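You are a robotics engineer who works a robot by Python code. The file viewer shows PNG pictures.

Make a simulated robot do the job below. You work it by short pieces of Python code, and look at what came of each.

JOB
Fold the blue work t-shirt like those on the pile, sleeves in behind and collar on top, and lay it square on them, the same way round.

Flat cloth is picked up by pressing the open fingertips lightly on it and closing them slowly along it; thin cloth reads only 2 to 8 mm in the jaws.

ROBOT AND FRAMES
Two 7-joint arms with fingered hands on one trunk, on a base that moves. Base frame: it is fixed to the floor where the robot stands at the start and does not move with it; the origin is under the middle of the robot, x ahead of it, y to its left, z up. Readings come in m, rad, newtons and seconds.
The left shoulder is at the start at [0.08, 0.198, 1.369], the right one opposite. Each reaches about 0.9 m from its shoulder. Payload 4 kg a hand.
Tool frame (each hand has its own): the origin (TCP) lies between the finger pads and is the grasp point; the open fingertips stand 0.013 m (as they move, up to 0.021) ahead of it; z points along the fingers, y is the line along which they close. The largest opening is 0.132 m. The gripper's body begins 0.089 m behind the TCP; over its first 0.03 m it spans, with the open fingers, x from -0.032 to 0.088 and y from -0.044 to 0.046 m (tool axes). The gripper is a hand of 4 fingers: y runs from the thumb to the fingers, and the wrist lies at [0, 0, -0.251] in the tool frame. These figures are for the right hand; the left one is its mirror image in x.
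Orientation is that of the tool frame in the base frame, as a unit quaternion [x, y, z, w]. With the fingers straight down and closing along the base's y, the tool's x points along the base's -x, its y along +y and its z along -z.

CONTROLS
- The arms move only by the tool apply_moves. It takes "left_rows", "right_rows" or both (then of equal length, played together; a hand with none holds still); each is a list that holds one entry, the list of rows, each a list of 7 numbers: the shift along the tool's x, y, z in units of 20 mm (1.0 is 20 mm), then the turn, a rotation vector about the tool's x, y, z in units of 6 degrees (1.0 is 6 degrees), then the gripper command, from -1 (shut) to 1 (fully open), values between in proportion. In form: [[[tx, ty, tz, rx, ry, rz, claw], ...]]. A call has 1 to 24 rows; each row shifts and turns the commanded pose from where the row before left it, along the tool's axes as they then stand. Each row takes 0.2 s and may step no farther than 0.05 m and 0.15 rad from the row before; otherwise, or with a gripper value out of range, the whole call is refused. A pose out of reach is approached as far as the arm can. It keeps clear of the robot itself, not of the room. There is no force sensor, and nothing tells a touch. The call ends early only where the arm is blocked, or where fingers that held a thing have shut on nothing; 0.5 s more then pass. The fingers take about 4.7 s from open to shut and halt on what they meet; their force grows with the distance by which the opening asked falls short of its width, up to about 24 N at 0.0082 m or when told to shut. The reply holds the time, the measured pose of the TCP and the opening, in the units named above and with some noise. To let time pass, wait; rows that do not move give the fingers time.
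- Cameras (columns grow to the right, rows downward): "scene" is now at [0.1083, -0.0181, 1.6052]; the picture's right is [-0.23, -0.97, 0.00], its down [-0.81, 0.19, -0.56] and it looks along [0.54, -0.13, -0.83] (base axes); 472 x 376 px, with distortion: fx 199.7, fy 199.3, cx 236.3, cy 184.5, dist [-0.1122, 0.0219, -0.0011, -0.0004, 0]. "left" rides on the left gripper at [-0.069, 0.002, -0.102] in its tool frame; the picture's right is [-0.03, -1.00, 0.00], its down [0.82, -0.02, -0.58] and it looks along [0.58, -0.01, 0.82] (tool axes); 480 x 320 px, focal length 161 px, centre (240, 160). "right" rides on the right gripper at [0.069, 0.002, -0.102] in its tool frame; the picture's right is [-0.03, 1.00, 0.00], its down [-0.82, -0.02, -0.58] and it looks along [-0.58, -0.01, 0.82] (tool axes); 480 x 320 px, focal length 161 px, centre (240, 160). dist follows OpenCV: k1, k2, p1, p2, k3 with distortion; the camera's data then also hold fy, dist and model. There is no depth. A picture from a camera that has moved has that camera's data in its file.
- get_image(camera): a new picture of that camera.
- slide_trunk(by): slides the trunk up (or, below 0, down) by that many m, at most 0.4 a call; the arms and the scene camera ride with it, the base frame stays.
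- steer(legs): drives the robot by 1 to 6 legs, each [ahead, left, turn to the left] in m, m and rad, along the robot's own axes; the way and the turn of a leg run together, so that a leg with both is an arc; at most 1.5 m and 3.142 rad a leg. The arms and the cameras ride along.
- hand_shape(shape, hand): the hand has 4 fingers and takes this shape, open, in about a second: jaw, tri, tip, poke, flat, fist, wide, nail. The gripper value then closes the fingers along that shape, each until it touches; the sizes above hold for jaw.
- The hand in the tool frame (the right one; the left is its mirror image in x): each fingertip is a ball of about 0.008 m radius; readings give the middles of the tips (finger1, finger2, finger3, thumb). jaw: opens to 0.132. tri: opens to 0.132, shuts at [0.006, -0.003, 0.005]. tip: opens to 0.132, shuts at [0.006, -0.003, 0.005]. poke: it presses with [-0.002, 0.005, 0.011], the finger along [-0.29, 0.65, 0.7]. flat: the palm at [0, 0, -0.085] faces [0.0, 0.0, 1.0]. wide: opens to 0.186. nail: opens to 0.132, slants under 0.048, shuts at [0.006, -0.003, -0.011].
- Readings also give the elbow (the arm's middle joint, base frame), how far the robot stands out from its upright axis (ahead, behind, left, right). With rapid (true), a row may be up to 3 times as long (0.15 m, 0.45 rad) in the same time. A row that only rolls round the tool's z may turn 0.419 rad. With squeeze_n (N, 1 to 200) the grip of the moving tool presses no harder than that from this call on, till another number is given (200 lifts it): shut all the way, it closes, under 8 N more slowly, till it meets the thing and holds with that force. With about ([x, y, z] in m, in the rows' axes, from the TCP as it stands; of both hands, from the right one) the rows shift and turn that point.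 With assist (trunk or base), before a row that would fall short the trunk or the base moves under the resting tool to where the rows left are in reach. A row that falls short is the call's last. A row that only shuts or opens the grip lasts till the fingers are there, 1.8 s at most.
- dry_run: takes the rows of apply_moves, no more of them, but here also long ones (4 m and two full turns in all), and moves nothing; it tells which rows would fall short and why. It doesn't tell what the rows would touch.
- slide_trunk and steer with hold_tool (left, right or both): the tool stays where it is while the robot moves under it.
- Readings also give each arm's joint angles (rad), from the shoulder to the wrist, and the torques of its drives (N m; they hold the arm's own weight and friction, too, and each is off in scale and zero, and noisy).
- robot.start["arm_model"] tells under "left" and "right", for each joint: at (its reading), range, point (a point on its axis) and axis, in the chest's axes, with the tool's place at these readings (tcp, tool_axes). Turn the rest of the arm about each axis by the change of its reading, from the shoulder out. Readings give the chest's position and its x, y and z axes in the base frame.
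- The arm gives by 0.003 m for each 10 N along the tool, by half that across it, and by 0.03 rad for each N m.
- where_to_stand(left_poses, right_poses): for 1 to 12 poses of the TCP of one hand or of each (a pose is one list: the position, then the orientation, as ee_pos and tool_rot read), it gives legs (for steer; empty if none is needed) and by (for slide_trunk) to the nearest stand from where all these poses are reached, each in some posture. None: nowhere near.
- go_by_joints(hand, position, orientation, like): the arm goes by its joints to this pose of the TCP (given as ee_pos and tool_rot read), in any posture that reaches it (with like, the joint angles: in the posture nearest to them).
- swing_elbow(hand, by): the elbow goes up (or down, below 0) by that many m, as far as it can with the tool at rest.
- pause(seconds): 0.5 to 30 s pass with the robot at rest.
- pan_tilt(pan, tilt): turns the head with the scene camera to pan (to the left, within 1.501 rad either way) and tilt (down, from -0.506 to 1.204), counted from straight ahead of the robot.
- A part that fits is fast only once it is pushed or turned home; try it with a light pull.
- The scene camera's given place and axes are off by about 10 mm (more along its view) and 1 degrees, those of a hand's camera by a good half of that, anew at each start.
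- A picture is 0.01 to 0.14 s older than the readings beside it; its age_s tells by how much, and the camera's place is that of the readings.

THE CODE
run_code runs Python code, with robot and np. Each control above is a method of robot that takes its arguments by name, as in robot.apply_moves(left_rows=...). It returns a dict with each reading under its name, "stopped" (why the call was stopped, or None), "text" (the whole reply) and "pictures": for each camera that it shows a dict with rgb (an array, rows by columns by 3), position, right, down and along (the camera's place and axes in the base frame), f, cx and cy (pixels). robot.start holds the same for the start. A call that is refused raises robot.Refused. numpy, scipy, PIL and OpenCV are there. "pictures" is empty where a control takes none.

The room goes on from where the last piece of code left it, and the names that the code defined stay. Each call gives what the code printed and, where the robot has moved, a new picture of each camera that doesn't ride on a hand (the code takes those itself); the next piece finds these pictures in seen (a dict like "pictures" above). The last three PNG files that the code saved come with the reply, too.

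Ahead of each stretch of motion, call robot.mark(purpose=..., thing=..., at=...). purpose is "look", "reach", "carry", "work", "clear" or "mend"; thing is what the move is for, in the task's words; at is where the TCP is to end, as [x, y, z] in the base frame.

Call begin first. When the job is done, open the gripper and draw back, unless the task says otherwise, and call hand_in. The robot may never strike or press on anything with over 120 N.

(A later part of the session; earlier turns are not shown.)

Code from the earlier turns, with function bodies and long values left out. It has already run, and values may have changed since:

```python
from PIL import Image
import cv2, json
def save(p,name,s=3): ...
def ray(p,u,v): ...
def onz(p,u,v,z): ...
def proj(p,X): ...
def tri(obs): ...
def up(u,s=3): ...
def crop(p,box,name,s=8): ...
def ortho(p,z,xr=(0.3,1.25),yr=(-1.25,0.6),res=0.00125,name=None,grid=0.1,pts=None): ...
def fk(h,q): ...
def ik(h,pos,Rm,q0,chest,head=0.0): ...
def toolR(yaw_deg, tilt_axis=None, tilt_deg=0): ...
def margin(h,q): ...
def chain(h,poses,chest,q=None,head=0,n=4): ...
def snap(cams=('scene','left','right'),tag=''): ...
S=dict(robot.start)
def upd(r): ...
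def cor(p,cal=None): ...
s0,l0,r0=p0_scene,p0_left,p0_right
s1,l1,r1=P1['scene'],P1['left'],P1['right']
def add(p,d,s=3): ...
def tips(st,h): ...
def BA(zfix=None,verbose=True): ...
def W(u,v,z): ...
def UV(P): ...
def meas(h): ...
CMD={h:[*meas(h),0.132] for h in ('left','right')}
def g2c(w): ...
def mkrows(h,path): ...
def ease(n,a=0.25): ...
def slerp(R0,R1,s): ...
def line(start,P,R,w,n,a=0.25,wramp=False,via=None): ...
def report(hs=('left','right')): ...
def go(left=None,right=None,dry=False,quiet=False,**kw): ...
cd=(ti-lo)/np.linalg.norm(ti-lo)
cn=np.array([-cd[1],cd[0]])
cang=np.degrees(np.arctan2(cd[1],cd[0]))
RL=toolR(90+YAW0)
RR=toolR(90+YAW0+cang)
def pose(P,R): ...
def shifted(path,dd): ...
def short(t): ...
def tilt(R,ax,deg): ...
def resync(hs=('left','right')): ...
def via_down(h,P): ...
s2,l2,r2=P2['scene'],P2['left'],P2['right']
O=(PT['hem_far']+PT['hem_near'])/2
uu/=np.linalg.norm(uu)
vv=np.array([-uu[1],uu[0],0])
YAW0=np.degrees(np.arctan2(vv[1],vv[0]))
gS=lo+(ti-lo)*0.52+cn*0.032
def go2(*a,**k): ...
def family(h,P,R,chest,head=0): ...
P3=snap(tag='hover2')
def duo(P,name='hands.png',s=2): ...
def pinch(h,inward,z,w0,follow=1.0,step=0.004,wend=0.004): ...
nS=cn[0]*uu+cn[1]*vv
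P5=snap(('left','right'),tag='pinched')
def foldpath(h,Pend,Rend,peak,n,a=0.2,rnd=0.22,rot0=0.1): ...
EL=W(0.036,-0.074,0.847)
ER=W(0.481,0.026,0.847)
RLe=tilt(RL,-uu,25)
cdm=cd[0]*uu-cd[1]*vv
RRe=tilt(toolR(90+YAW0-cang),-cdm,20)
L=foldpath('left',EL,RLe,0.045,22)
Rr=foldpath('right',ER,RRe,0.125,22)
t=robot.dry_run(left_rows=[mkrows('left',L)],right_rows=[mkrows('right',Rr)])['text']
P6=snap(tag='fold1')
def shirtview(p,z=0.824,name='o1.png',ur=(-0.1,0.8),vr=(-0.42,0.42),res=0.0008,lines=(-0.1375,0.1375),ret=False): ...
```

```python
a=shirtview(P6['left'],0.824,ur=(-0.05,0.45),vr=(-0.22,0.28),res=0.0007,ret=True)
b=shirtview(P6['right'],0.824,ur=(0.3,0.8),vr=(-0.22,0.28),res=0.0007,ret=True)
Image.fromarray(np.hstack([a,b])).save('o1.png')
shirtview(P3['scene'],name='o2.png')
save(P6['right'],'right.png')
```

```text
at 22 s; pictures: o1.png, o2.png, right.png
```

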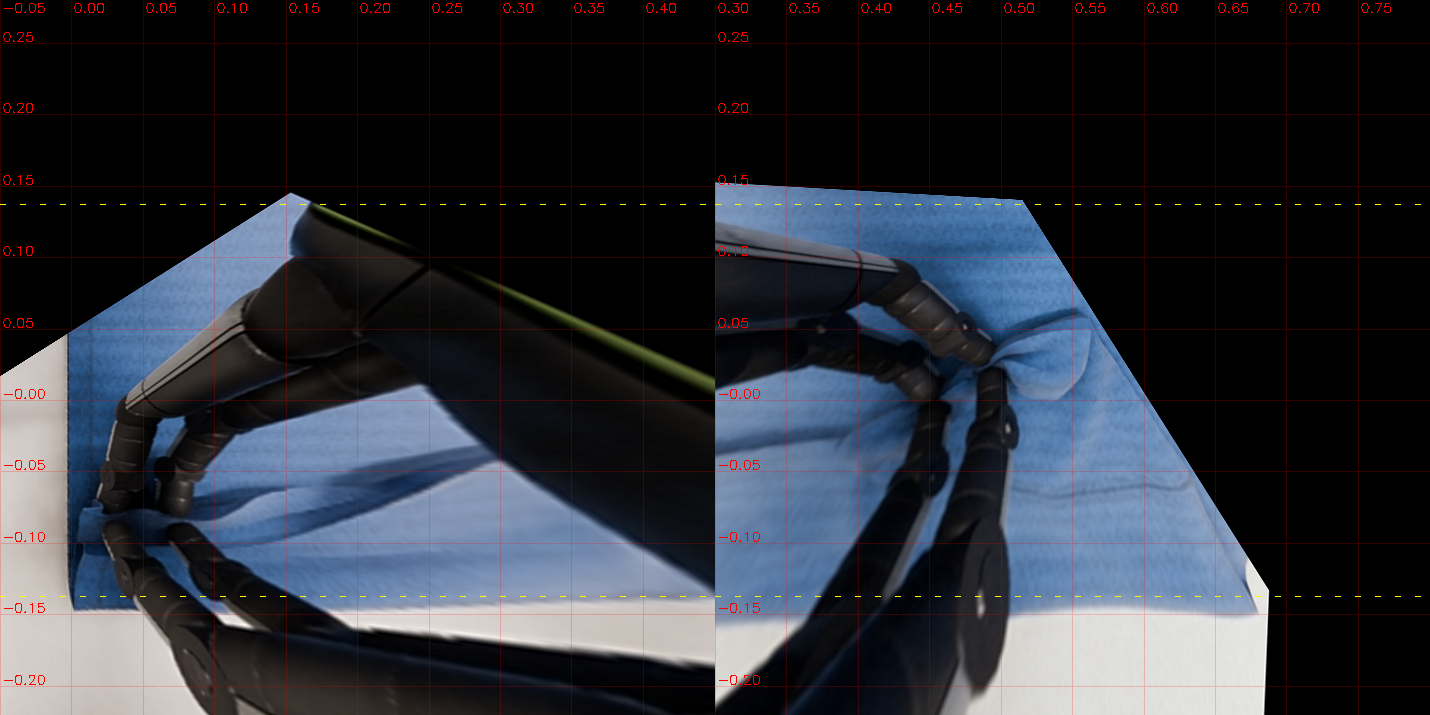

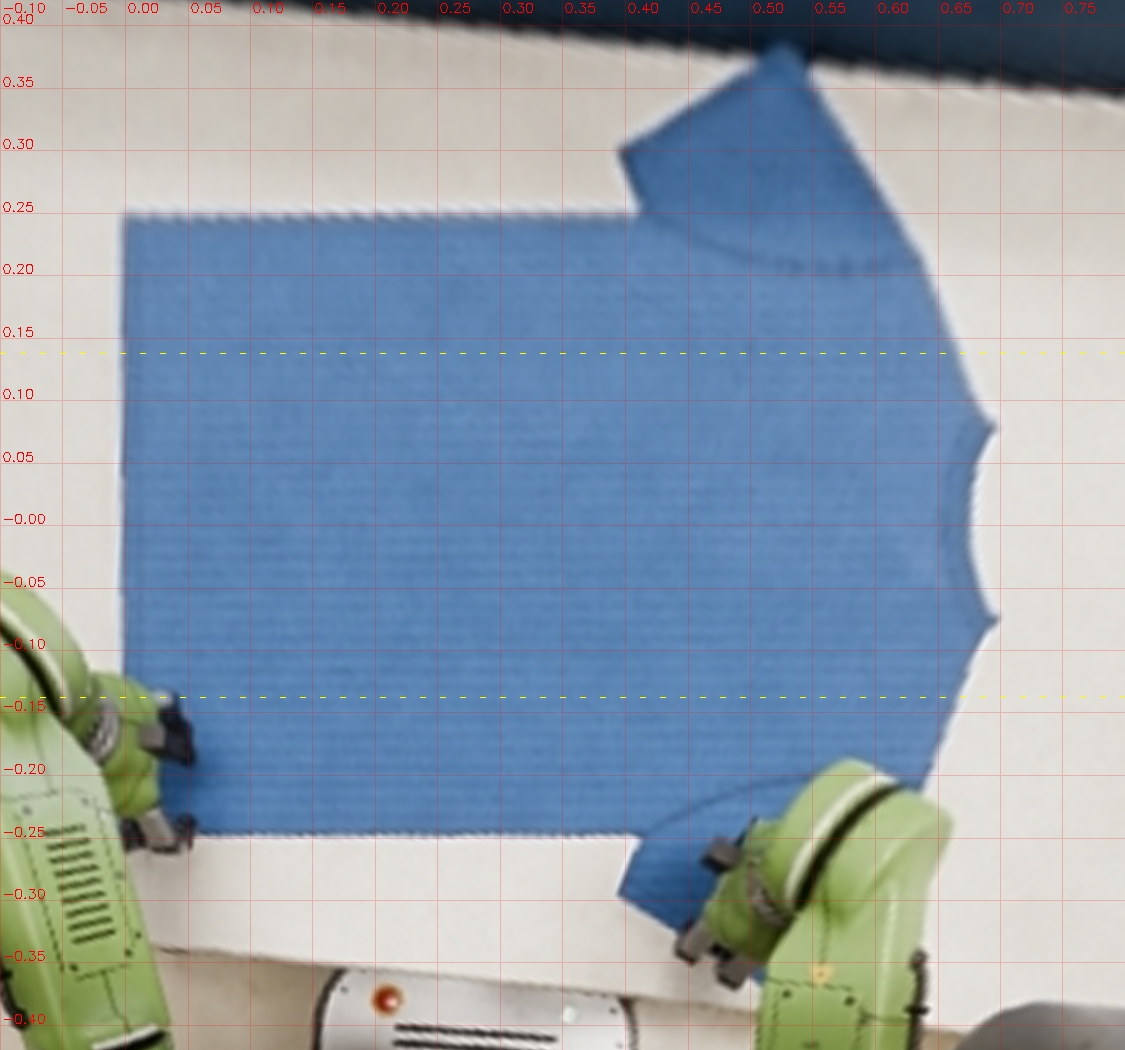

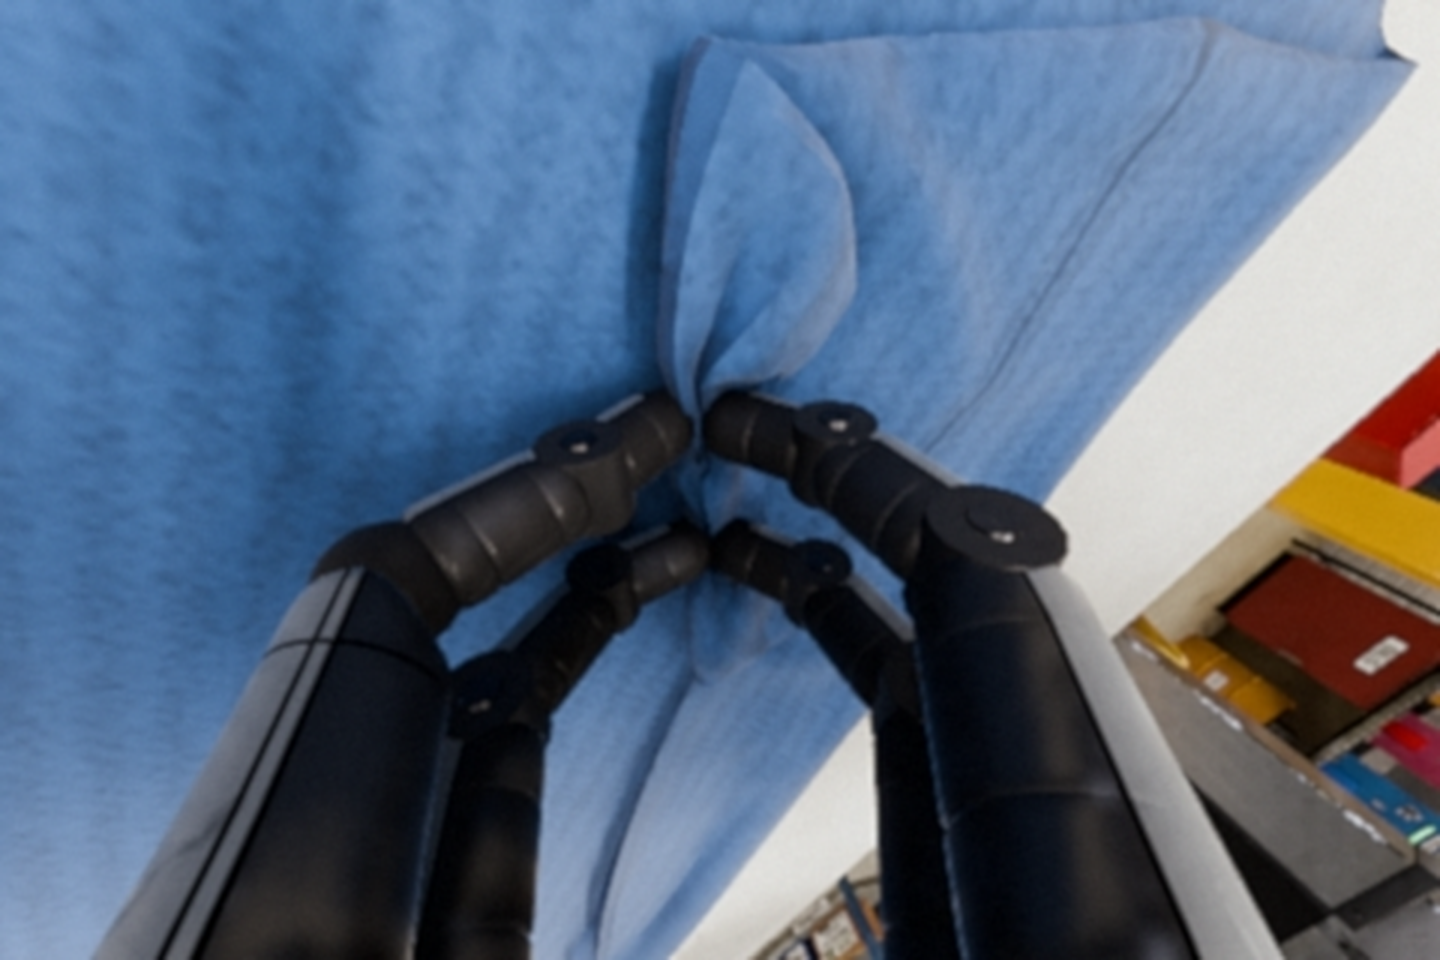

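```python
RRf=toolR(90+YAW0-cang)
def release(h,dP,Rend,w=0.038,nopen=4,n=8,first=None):
    p,R,_=CMD[h]; out=[]
    first=np.array([0,0,0.004]) if first is None else np.array(first)
    for i in range(nopen): out.append((p+first*(i+1)/nopen,R,w))
    return out+line(out[-1],p+np.array(dP),Rend,w,n)
L=release('left',vv*0.04+[0,0,0.06],RL); Rr=release('right',vv*0.02+[0,0,0.06],RRf)
robot.mark(purpose='clear',thing='near side of the blue work t-shirt',at=[float(x) for x in Rr[-1][0]])
go2(L,Rr)
P7=snap(tag='rel1'); duo(P7); shirtview(P7['scene'])
```

```text
left pos [0.7648 0.1765 0.9073] uv [ 0.036  -0.0335] err mm [0.5 0.1 0.3] rot [-0.3  0.1  0.2] w 0.0381 
   q [0.178, -0.213, 0.841, 1.311, 2.14, 2.527, -1.103] tau [-0.43, 8.67, 10.54, 5.79, -0.06, 0.16, -0.08] 
   tips [[-0.0178, 0.0271, 0.005], [0.0182, 0.0279, 0.0045], [0.0187, -0.0267, 0.0051], [-0.018, -0.0271, 0.0047]] tipz [0.8943 0.895  0.8942 0.8944]
right pos [ 0.8776 -0.2611  0.9081] uv [0.4809 0.0458] err mm [-0.2  0.1  1.1] rot [-0.2  0.1 -0.1] w 0.0386 
   q [-0.052, 0.171, 0.85, 0.738, 2.367, 2.192, -1.33] tau [-0.15, 17.75, 11.92, 6.33, -0.04, 0.3, 0.07] 
   tips [[0.0179, 0.0264, 0.0052], [-0.0175, 0.0265, 0.0051], [-0.0179, -0.0268, 0.0053], [0.0189, -0.0272, 0.0046]] tipz [0.895  0.8951 0.8947 0.8954]
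at 25 s; pictures: scene, hands.png, o1.png
```

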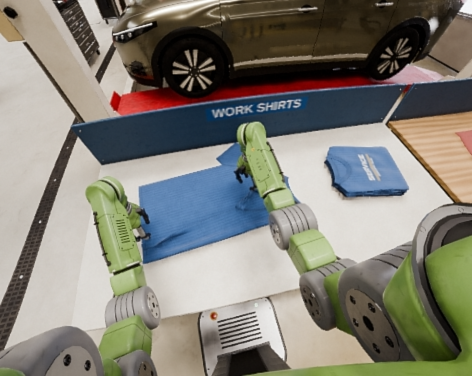

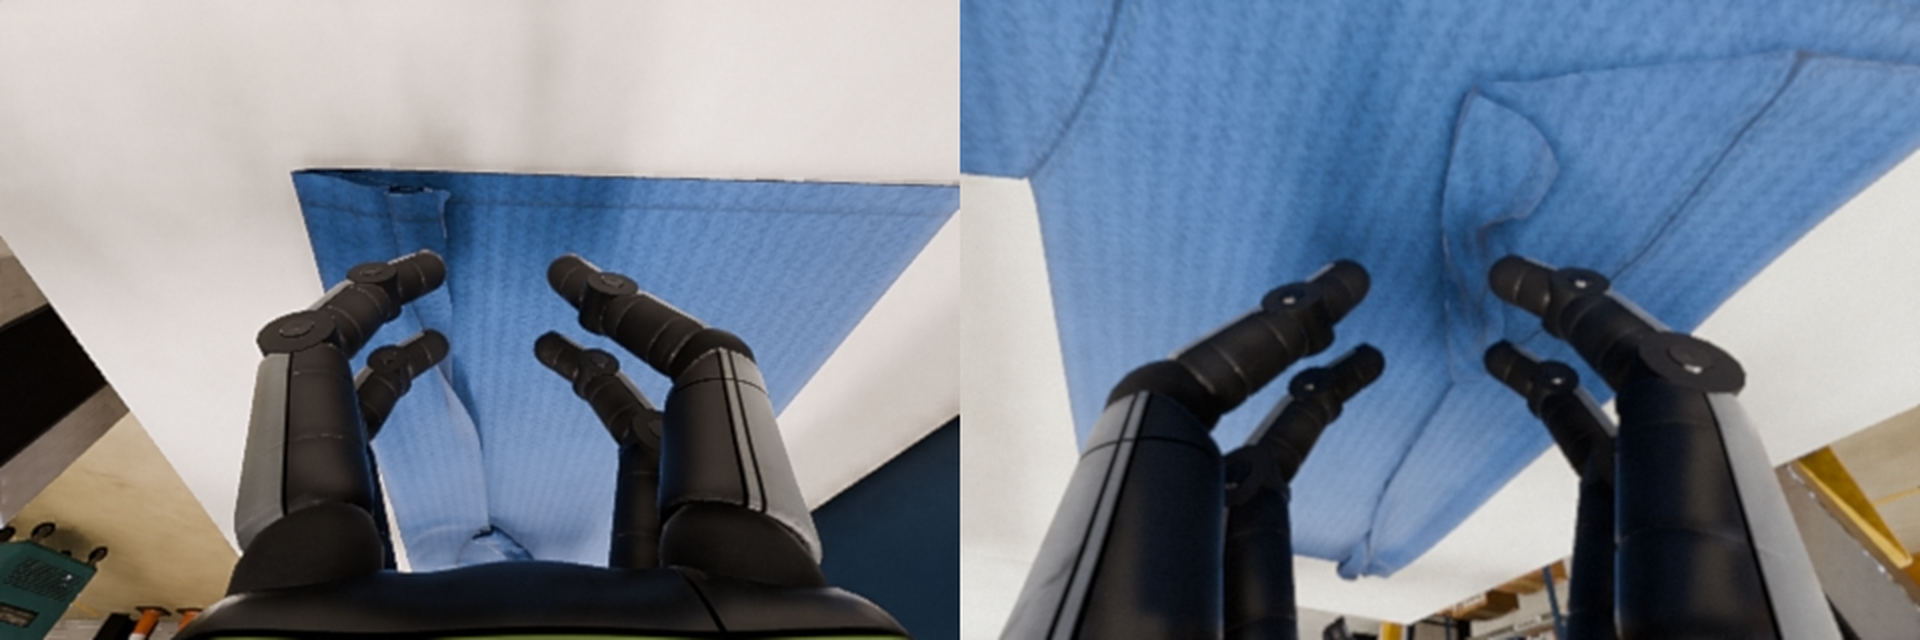

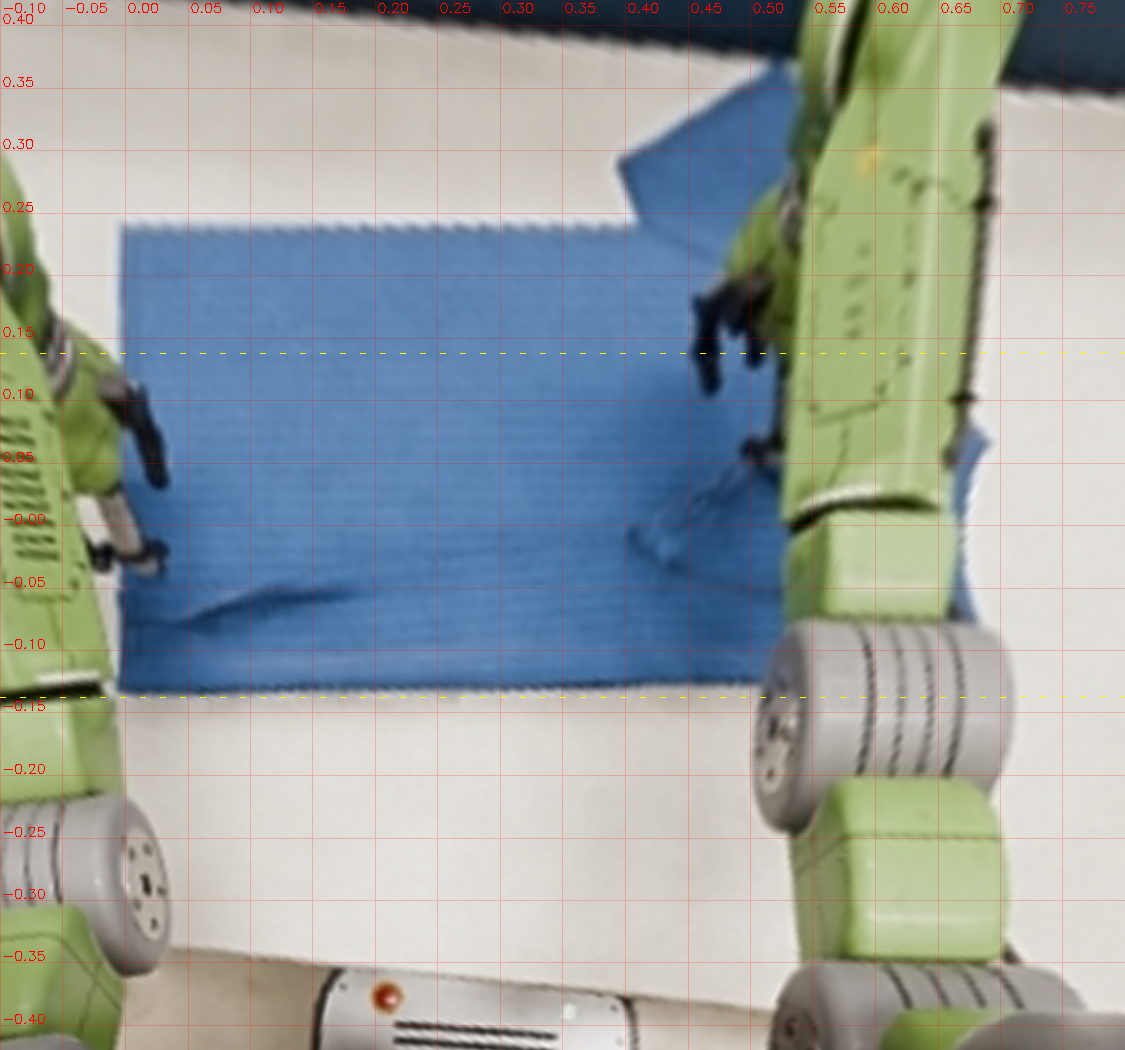

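```python
a=shirtview(P7['left'],0.824,ur=(-0.05,0.45),vr=(-0.22,0.38),res=0.0007,ret=True)
b=shirtview(P7['right'],0.824,ur=(0.3,0.8),vr=(-0.22,0.38),res=0.0007,ret=True)
Image.fromarray(np.hstack([a,b])).save('o1.png')
print('col L',tri([(cor(p0_scene),up(652),up(1068)),(cor(p0_left),up(718),up(440))]))
print('col R',tri([(cor(p0_scene),up(805),up(1025)),(cor(p0_left),up(850),up(442))]))
ims=[ortho(cor(p),0.875,xr=(0.62,1.08),yr=(-1.1,-0.6),res=0.0007,grid=0.05) for p in (s2,P7['scene'])]
Image.fromarray(np.hstack(ims)).save('o2.png')
```

```text
col L (array([-0.0504,  0.1407,  0.2777]), [0.0061, 0.0061])
col R (array([-0.0541, -0.1378,  0.2638]), [0.0006, 0.0006])
at 25 s; pictures: o1.png, o2.png
```

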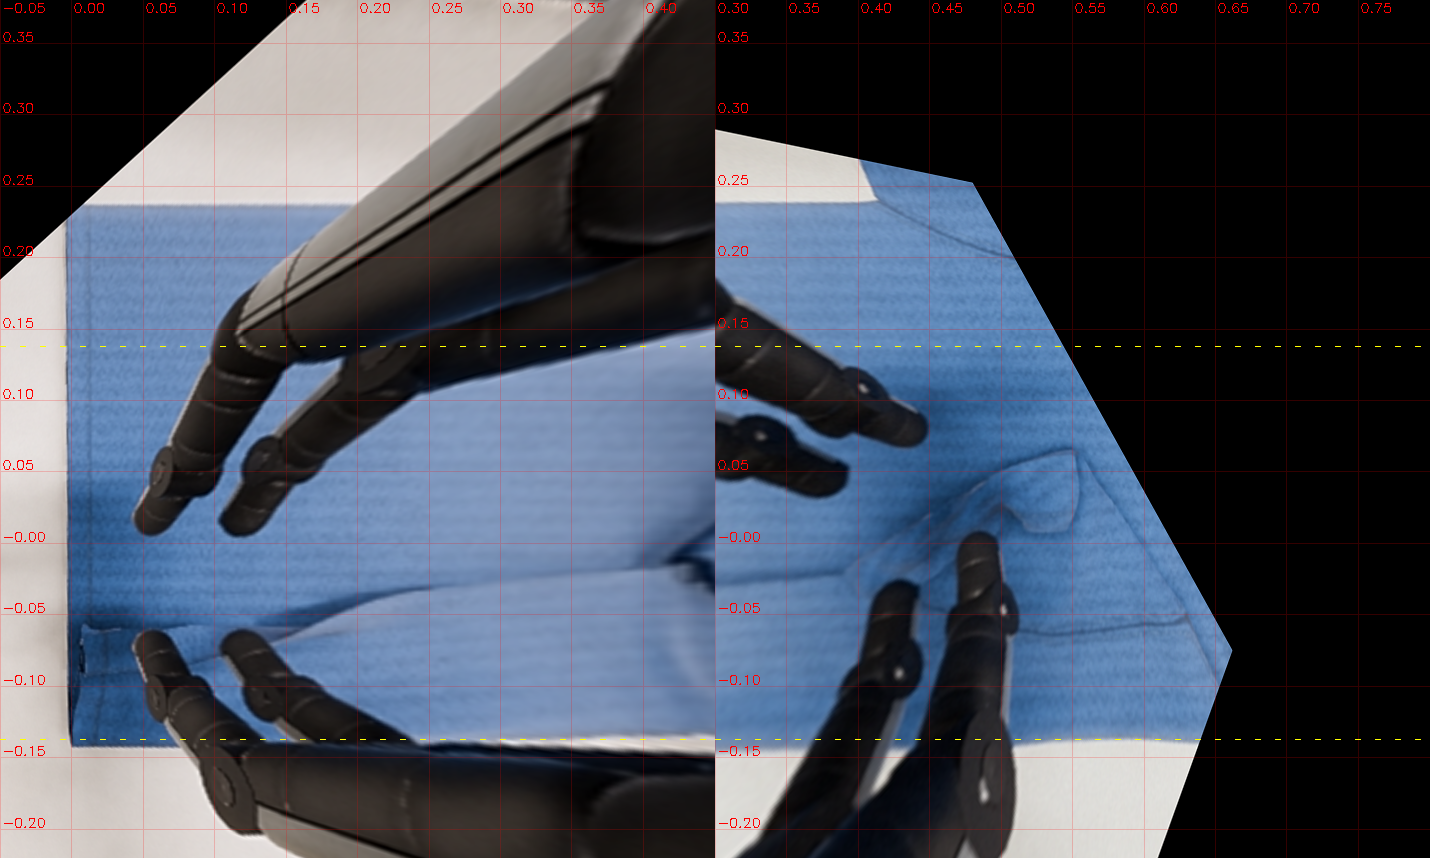

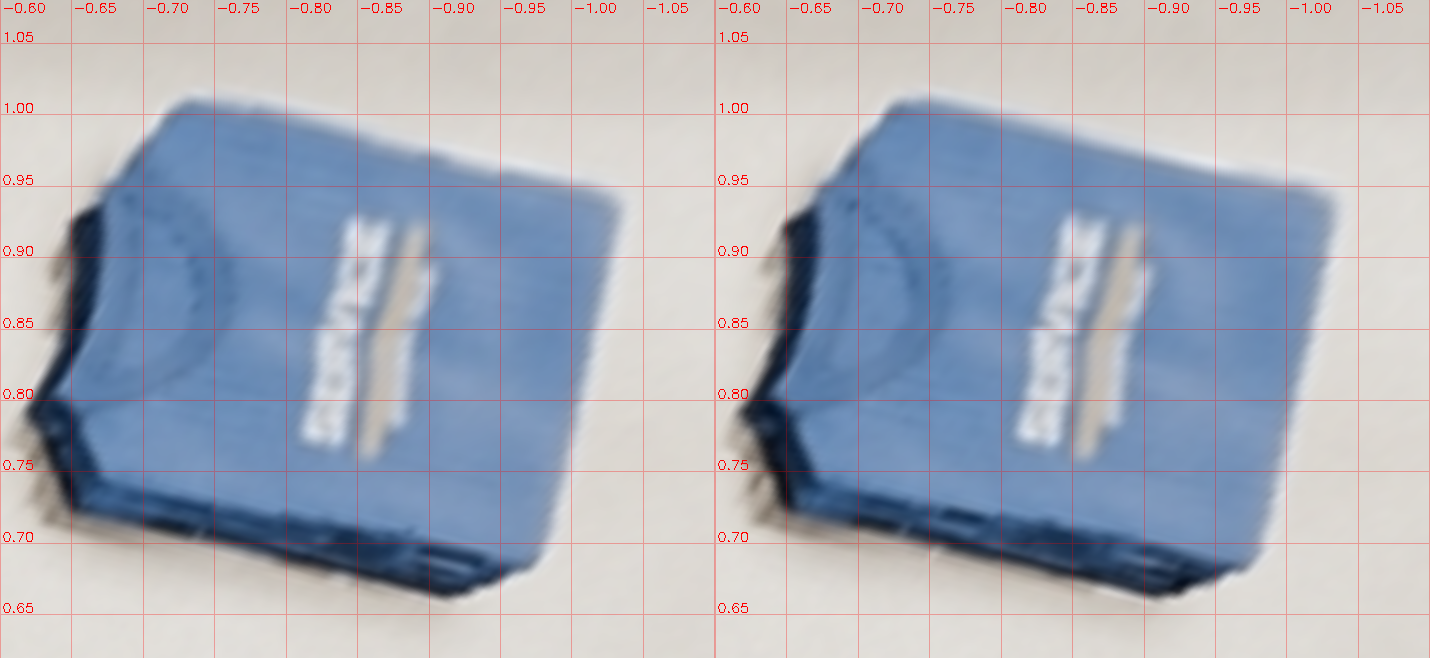

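```python
for z in (0.22,0.245,0.27):
    print(z,onz(cor(p0_scene),up(652),up(1068),z),onz(cor(p0_scene),up(805),up(1025),z),onz(cor(p0_left),up(718),up(440),z),onz(cor(p0_left),up(850),up(442),z))
# plan lines of the column's left front edge from left camera views
def planline(p,pts,s):
    p=cor(p); o,_=ray(p,0,0); ds=[ray(p,up(u,s),up(v,s))[1] for u,v in pts]; return o[:2],[np.degrees(np.arctan2(d[1],d[0])) for d in ds]
print(planline(p0_left,[(718,445),(716,830)],3),planline(p0_left,[(850,445),(958,700)],3))
print(planline(l2,[(377,433),(0,757)],3),planline(l2,[(400,462),(105,958)],3),l2['state']['robot x, y, heading'])
print(planline(P3['left'],[(193,203),(0,272)],2),planline(P3['left'],[(207,238),(0,325)],2),planline(P3['left'],[(222,283),(0,450)],2),planline(P3['left'],[(250,363),(0,620)],2),planline(P3['left'],[(253,385),(52,638)],2))
# far grips
dv=-0.0085
flo,fti=np.array([0.395,0.2958+dv]),np.array([0.529,0.3756+dv]); fd=(fti-flo)/np.linalg.norm(fti-flo); fn=np.array([fd[1],-fd[0]])
gS2=flo+(fti-flo)*0.52+fn*0.028; gH2=np.array([0.033,0.2378-0.028]); print(W(*gS2,0),W(*gH2,0))
nS2=fn[0]*uu+fn[1]*vv; cd2=fd[0]*uu-fd[1]*vv
RLe2=tilt(RL,uu,25); RRe2=tilt(RR,cd2,20)
print(robot.where_to_stand(left_poses=[pose(W(*gH2,0.833),RL),pose(W(0.033,0.06,0.847),RLe2)],right_poses=[pose(W(*gS2,0.833),RRf),pose(W(*gS2,0.87),RRf),pose(W(0.478,-0.03,0.85),RRe2)])['text'])
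for bx in (0.46,0.48,0.5):
  for cz in (1.36,1.30):
    ch=np.array([bx,-0.035,cz]); print(ch)
    for h,poses in [('left',[(W(*gH2,0.833),RL),(W(0.033,0.06,0.847),RLe2)]),('right',[(W(*gS2,0.833),RRf),(W(0.478,-0.03,0.85),RRe2)])]:
        for q,e1,e2 in chain(h,poses,ch,q=S[h+'_joint angles']): print('  ',h,np.round(q,2),round(e1,3),round(e2,3),round(margin(h,q).min(),2))
```

```text
0.22 [-0.0598  0.1538  0.22  ] [-0.0595 -0.1423  0.22  ] [-0.0811  0.1343  0.22  ] [-0.0794 -0.1517  0.22  ]
0.245 [-0.0565  0.1506  0.245 ] [-0.0563 -0.1401  0.245 ] [-0.0667  0.1346  0.245 ] [-0.0652 -0.1434  0.245 ]
0.27 [-0.0533  0.1475  0.27  ] [-0.053  -0.1378  0.27  ] [-0.0524  0.1349  0.27  ] [-0.0509 -0.1352  0.27  ]
(array([0.4367, 0.1462]), [np.float64(-178.68512149038753), np.float64(-178.90413529515178)]) (array([0.4367, 0.1462]), [np.float64(-150.2584355594324), np.float64(-150.7957527901387)])
(array([0.6231, 0.199 ]), [np.float64(-162.9929912613998), np.float64(-162.93997834113935)]) (array([0.6231, 0.199 ]), [np.float64(-158.45537329731602), np.float64(-150.56823844715854)]) [0.3018, -0.088, -0.004]
(array([0.5696, 0.2348]), [np.float64(-156.67592564599192), np.float64(-157.04172424895157)]) (array([0.5696, 0.2348]), [np.float64(-150.56169832785818), np.float64(-152.41729049743694)]) (array([0.5696, 0.2348]), [np.float64(-142.93430520915427), np.float64(-142.6508126198798)]) (array([0.5696, 0.2348]), [np.float64(-130.09928665293305), np.float64(-132.03516489832447)]) (array([0.5696, 0.2348]), [np.float64(-127.47187844163479), np.float64(-127.79480497507848)])
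[ 1.1356 -0.2396  0.    ] [1.0072 0.1979 0.    ]
legs: [[0.15, 0.0, 0.0]]
by: -0.2
[ 0.46  -0.035  1.36 ]
   left [ 0.08  0.19  0.45  1.05  2.43  2.09 -0.71] 0.0 0.0 0.43
   left [ 0.07 -0.63  0.44  1.94  2.67  1.58 -0.46] 0.0 0.0 0.19
   right [ 0.01  1.13 -0.21  0.33  2.72  1.47 -1.05] 0.007 0.017 0.14
   right [-0.21  1.15 -0.45  0.03  2.39  1.21  0.68] 0.211 0.532 0.0
[ 0.46  -0.035  1.3  ]
   left [ 0.08  0.15  0.6   1.09  2.27  2.34 -0.87] 0.0 0.0 0.52
   left [ 0.07 -0.64  0.53  2.06  2.56  1.83 -0.57] 0.0 0.0 0.3
   right [ 0.01  0.89  0.2   0.38  2.59  1.78 -1.18] 0.0 0.0 0.27
   right [-0.04 -0.77  0.59  2.12  2.31  2.   -0.21] 0.0 0.0 0.38
[ 0.48  -0.035  1.36 ]
   left [ 0.08  0.11  0.49  1.12  2.41  2.13 -0.73] 0.0 0.0 0.45
   left [ 0.08 -0.69  0.44  1.99  2.69  1.55 -0.46] 0.0 0.0 0.17
   right [ 0.01  0.87  0.11  0.37  2.66  1.61 -1.1 ] 0.0 0.0 0.2
   right [-0.04 -0.79  0.45  2.08  2.45  1.72 -0.03] 0.0 0.0 0.37
[ 0.48  -0.035  1.3  ]
   left [ 0.08  0.06  0.65  1.16  2.24  2.38 -0.9 ] 0.0 0.0 0.48
   left [ 0.08 -0.71  0.52  2.12  2.58  1.81 -0.57] 0.0 0.0 0.28
   right [ 0.01  0.69  0.4   0.46  2.54  1.89 -1.23] 0.0 0.0 0.33
   right [-0.04 -0.88  0.65  2.14  2.35  1.94 -0.16] 0.0 0.0 0.27
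[ 0.5   -0.035  1.36 ]
   left [ 0.08  0.02  0.53  1.19  2.39  2.16 -0.76] 0.0 0.0 0.47
   left [ 0.09 -0.75  0.43  2.04  2.7   1.52 -0.46] 0.0 0.0 0.16
   right [ 0.01  0.64  0.33  0.47  2.61  1.73 -1.16] 0.0 0.0 0.25
   right [-0.05 -0.91  0.54  2.06  2.48  1.65  0.02] 0.0 0.0 0.24
[ 0.5   -0.035  1.3  ]
   left [ 0.08 -0.03  0.7   1.22  2.22  2.42 -0.93] 0.0 0.0 0.44
   left [ 0.09 -0.77  0.5   2.17  2.6   1.77 -0.56] 0.0 0.0 0.26
   right [ 0.01  0.53  0.54  0.54  2.49  1.97 -1.27] 0.0 0.0 0.37
   right [-0.05 -0.97  0.65  2.18  2.37  1.88 -0.12] 0.0 0.0 0.19
at 25 s; pictures: scene
```

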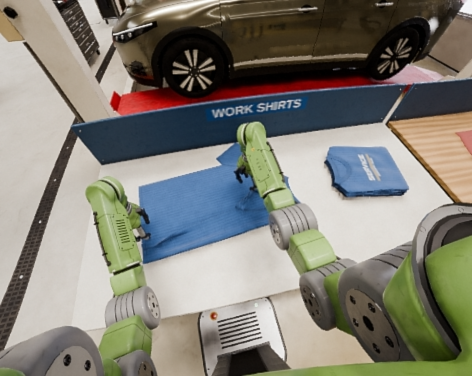

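```python
robot.mark(purpose='reach',thing='far hem corner and far sleeve of the blue work t-shirt',at=[float(x) for x in W(*gS2,0.833)])
def drive(x,y,hd=0.0,**kw):
    bx,by,bh=S['robot x, y, heading']; d=np.array([x-bx,y-by]); dh=hd-bh
    # leg is an arc: body-frame displacement about the mean heading
    c,s=np.cos(bh+dh/2),np.sin(bh+dh/2); k=1 if abs(dh)<1e-4 else (dh/2)/np.sin(dh/2)
    r=upd(robot.steer(legs=[[float(k*(c*d[0]+s*d[1])),float(k*(-s*d[0]+c*d[1])),float(dh)]],**kw)); resync(); print(S['robot x, y, heading'],S['chest position']); return r
drive(0.472,-0.035)
upd(robot.slide_trunk(by=-0.04)); resync(); report(); print(S['chest position'])
P8=snap(tag='stand2'); duo(P8); shirtview(P8['scene'])
```

```text
[0.4675, -0.0364, 0.006] [0.4748, -0.0353, 1.3617]
left pos [0.9345 0.2308 0.8677] uv [-0.0053  0.1398] err mm [0. 0. 0.] rot [0. 0. 0.] w 0.0381 
   q [0.178, -0.208, 0.833, 1.316, 2.14, 2.527, -1.103] tau [-0.2, 9.58, 10.11, 5.66, 0.09, 0.0, 0.03] 
   tips [[-0.0178, 0.0271, 0.005], [0.0182, 0.0279, 0.0045], [0.0187, -0.0267, 0.0051], [-0.018, -0.0271, 0.0047]] tipz [0.8547 0.8553 0.8546 0.8549]
right pos [ 1.0489 -0.2063  0.8687] uv [0.4392 0.2208] err mm [0. 0. 0.] rot [0. 0. 0.] w 0.0386 
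   q [-0.052, 0.175, 0.845, 0.74, 2.367, 2.19, -1.328] tau [0.1, 18.92, 11.55, 6.4, 0.18, 0.17, 0.12] 
   tips [[0.0179, 0.0264, 0.0052], [-0.0175, 0.0265, 0.0051], [-0.0179, -0.0268, 0.0053], [0.0189, -0.0272, 0.0046]] tipz [0.8556 0.8557 0.8553 0.856 ]
[0.4724, -0.0361, 1.3228]
at 29 s; pictures: scene, hands.png, o1.png
```

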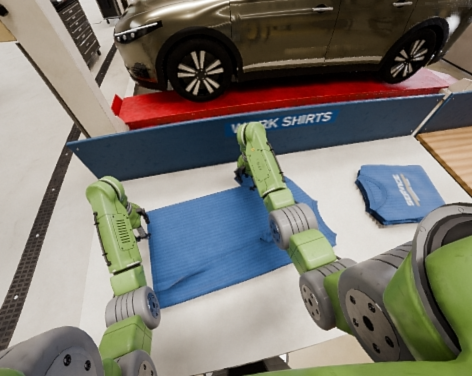

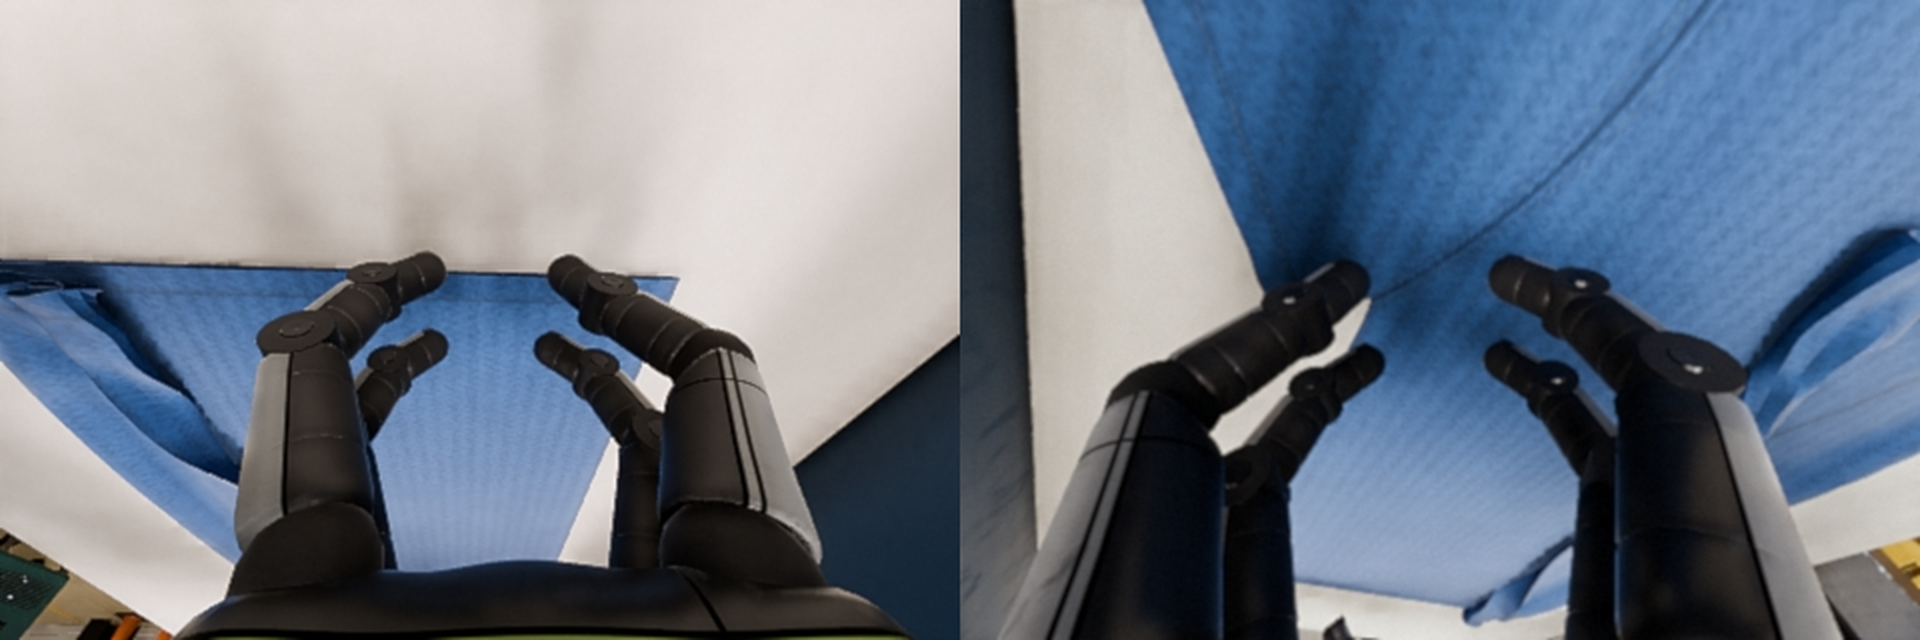

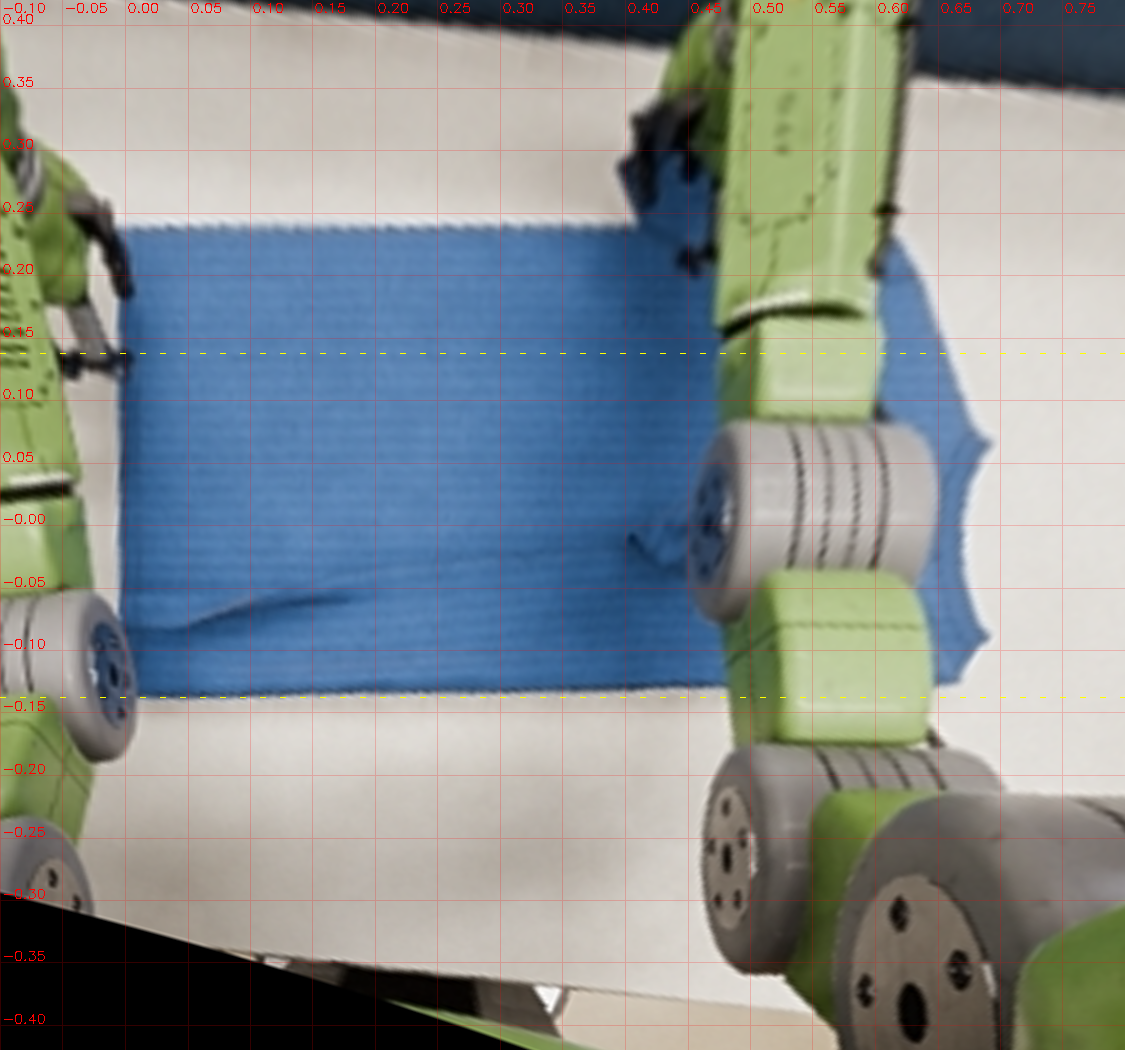

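```python
pr=cor(P8['right'])
for u,v in [(1015-960,5),(1025-960,250),(1036-960,520)]: print('board foot',onz(pr,up(u,2),up(v,2),0.82))
for u,v in [(1143-960,2),(1200-960,135),(1250-960,257),(1372-960,299)]: X=onz(pr,up(u,2),up(v,2),0.8225); print('cuff',X,UV(X))
X=onz(cor(P8['left']),up(680,2),up(277,2),0.8225); print('hem corner',UV(X))
print('board top L',tri([(cor(s0),up(311),up(267)),(cor(s1),up(243),up(375)),(cor(s2),up(216),up(380))]))
print('board top R',tri([(cor(s0),up(1152),up(182)),(cor(s1),up(1230),up(257))]))
print(S['right_tool_rot'],CMD['right'][1])
save(P8['scene'],'scene.png')
```

```text
board foot [ 1.2068 -0.2125  0.82  ]
board foot [ 1.2097 -0.1141  0.82  ]
board foot [1.2193 0.2104 0.82  ]
cuff [ 1.1724 -0.2356  0.8225] [0.4778 0.3418]
cuff [ 1.1513 -0.2073  0.8225] [0.448  0.3228]
cuff [ 1.1232 -0.168   0.8225] [0.4066 0.2977]
cuff [ 1.0667 -0.178   0.8225] [0.4123 0.2406]
hem corner [-0.0038  0.2395]
board top L (array([1.239 , 0.4495, 1.0811]), [0.0011, 0.0022, 0.0011])
board top R (array([ 1.1926, -1.2598,  1.0701]), [0.0019, 0.0019])
[0.887, -0.461, 0.0, 0.002] [[ 0.5747 -0.8184 -0.0018]
 [-0.8184 -0.5746 -0.0036]
 [ 0.0018  0.0036 -1.    ]]
at 29 s; pictures: scene.png
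```

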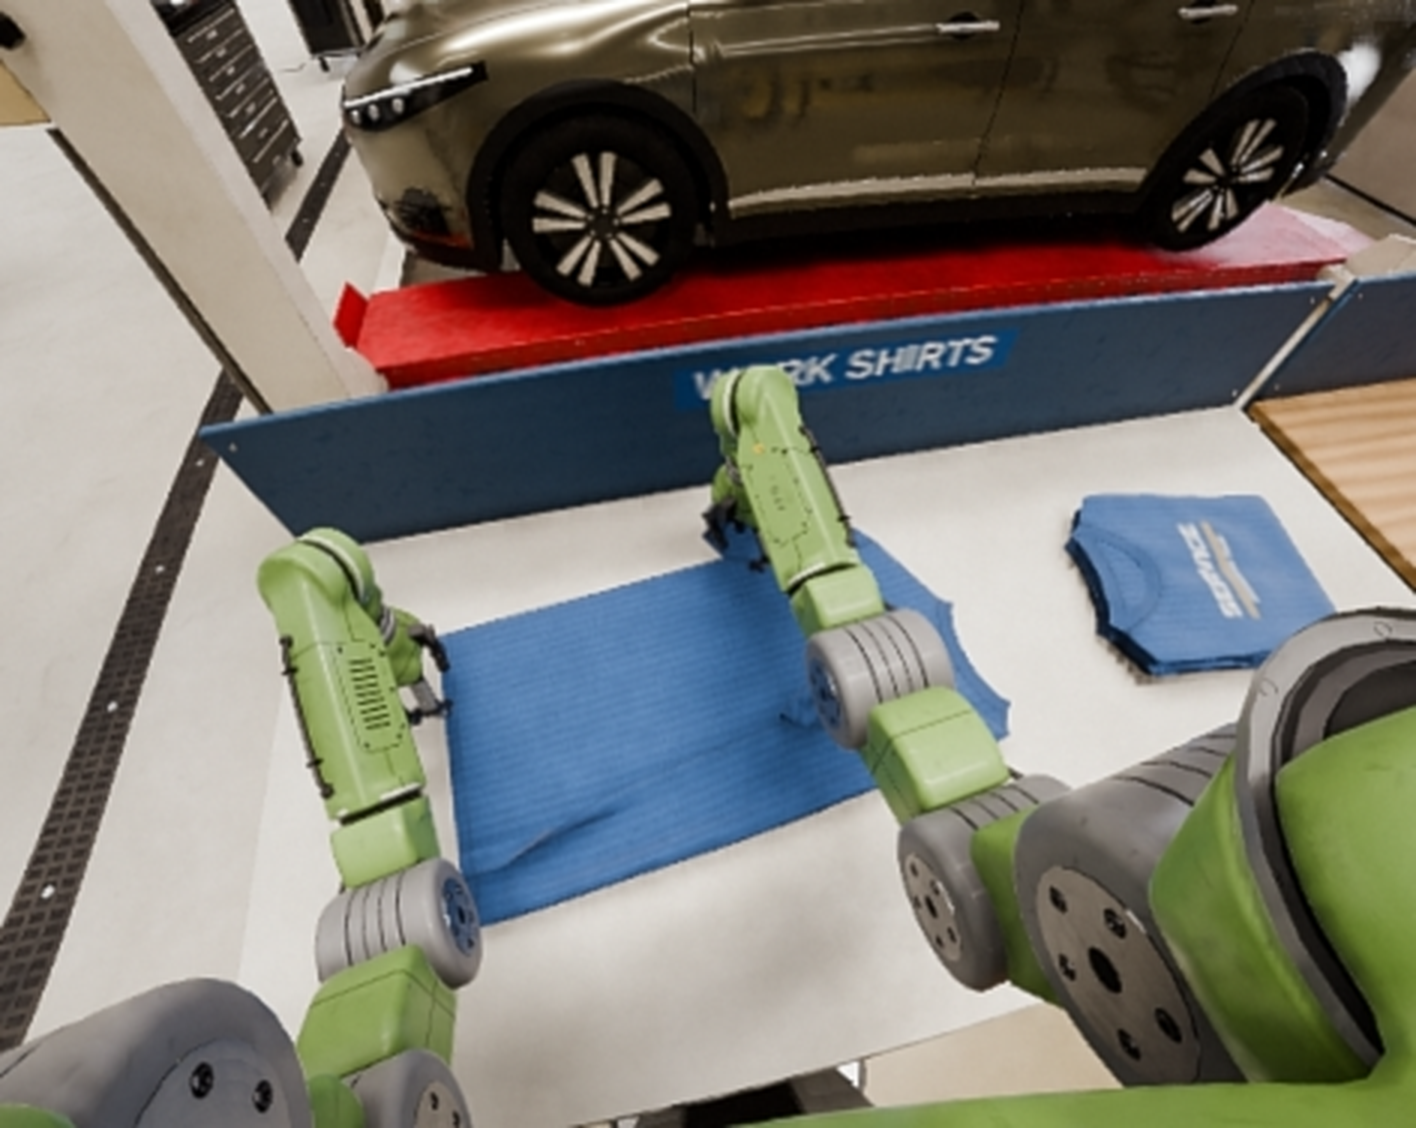

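```python
a_,b_=np.array([0.4066,0.2977]),np.array([0.4778,0.3418]); fd=(b_-a_)/np.linalg.norm(b_-a_); fn=np.array([fd[1],-fd[0]])
gS2=np.array([0.448,0.3228])+fn*0.030; gH2=np.array([0.030,0.2392-0.029])
RRg=toolR(119); PL,PR=W(*gH2,0.842),W(*gS2,0.842); print(PL,PR)
L=line(CMD['left'],PL,RL,0.033,8,via=[PL+[0,0,0.02]]); Rr=line(CMD['right'],PR,RRg,0.033,8,via=[PR+[0,0,0.02]])
t=robot.dry_run(left_rows=[mkrows('left',L)],right_rows=[mkrows('right',Rr)])['text']; print(short(t))
if 'every row' in t:
    go2(L,Rr); P9=snap(('left','right'),tag='hover3'); duo(P9)
```

```text
[1.0073 0.2009 0.842 ] [ 1.1271 -0.225   0.842 ]
every row is in reach
left pos [1.0078 0.2009 0.8415] uv [0.0301 0.2107] err mm [ 0.5 -0.  -0.5] rot [-0.2  0.2  0.3] w 0.0338 
   q [0.086, 0.112, 0.585, 1.136, 2.293, 2.318, -0.859] tau [-0.11, 12.89, 10.71, 5.63, 0.07, 0.03, -0.02] 
   tips [[-0.0184, 0.0246, 0.0045], [0.0185, 0.0242, 0.0046], [0.0183, -0.0257, 0.0049], [-0.018, -0.0254, 0.0056]] tipz [0.829  0.829  0.8286 0.8278]
right pos [ 1.1273 -0.2249  0.8413] uv [0.4637 0.2975] err mm [ 0.2  0.1 -0.7] rot [-0.1 -0.1  0.3] w 0.0314 
   q [-0.012, 0.684, 0.37, 0.482, 2.55, 1.857, -1.086] tau [0.43, 22.62, 11.66, 6.32, 0.13, 0.15, 0.05] 
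   tips [[0.0181, 0.024, 0.0054], [-0.018, 0.0239, 0.0057], [-0.0186, -0.0249, 0.0047], [0.0194, -0.0237, 0.0056]] tipz [0.8279 0.8275 0.8286 0.8278]
at 31 s; pictures: scene, hands.png
```

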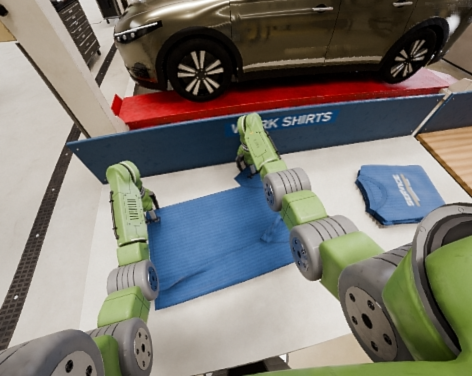

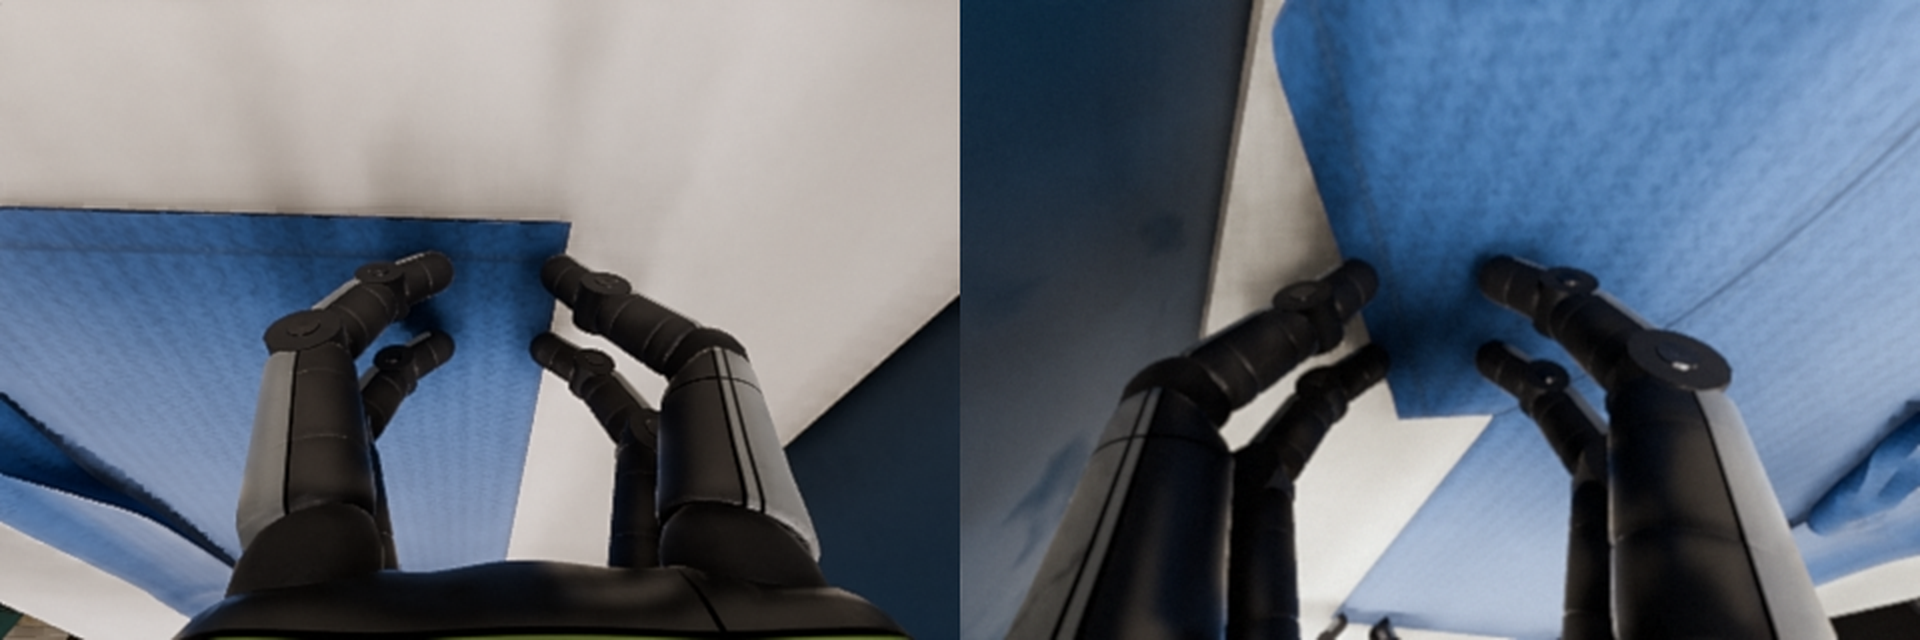

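```python
def press_pinch(h,inward,zc,w0,ndown=3,follow=1.0,step=0.004,z2=None,extra=0.002):
    p,R,_=CMD[h]; inward=np.array(inward); P=p.copy(); P[2]=zc
    out=line(CMD[h],P,R,w0,ndown); w=w0; n=int(np.ceil((w0-0.002)/step))
    for i in range(n+1):
        w-=step; q=P+inward*follow*min((w0-w)/2+extra,w0/2); q[2]=zc if z2 is None else z2
        out.append((q,R,w if w>0.0125 else 0.0))
    return out
inR=RRg[:,1]
robot.mark(purpose='work',thing='pinch the far hem corner and far sleeve of the blue work t-shirt',at=[float(x) for x in W(*gS2,0.833)+inR*0.016])
L=press_pinch('left',-vv,0.8325,0.033); Rr=press_pinch('right',inR,0.8325,0.033); print(len(L))
go2(L,Rr); P10=snap(tag='pinched2'); duo(P10)
```

```text
12
left pos [0.9916 0.1997 0.8335] uv [0.03   0.1944] err mm [0.7 0.  1. ] rot [-0.2 -0.1 -0.2] w 0.0136 
   q [0.084, 0.047, 0.595, 1.189, 2.299, 2.309, -0.86] tau [-0.36, 9.61, 8.63, 4.67, -0.06, 0.17, -0.02] 
   tips [[-0.0182, 0.0064, 0.0012], [0.018, 0.0068, 0.0019], [0.0184, -0.0091, 0.0025], [-0.018, -0.0094, 0.0034]] tipz [0.8242 0.8237 0.8231 0.822 ]
right pos [ 1.1132 -0.2327  0.8332] uv [0.4704 0.2829] err mm [0.6 0.3 0.7] rot [-0.1 -0.2  0.3] w 0.0118 
   q [0.002, 0.586, 0.433, 0.538, 2.536, 1.887, -1.114] tau [0.6, 20.71, 10.33, 5.3, -0.11, 0.22, 0.09] 
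   tips [[0.0181, 0.0067, 0.002], [-0.0177, 0.007, 0.0025], [-0.0178, -0.0077, 0.0018], [0.0192, -0.0092, 0.0025]] tipz [0.8232 0.8226 0.8234 0.8228]
at 35 s; pictures: scene, hands.png
```

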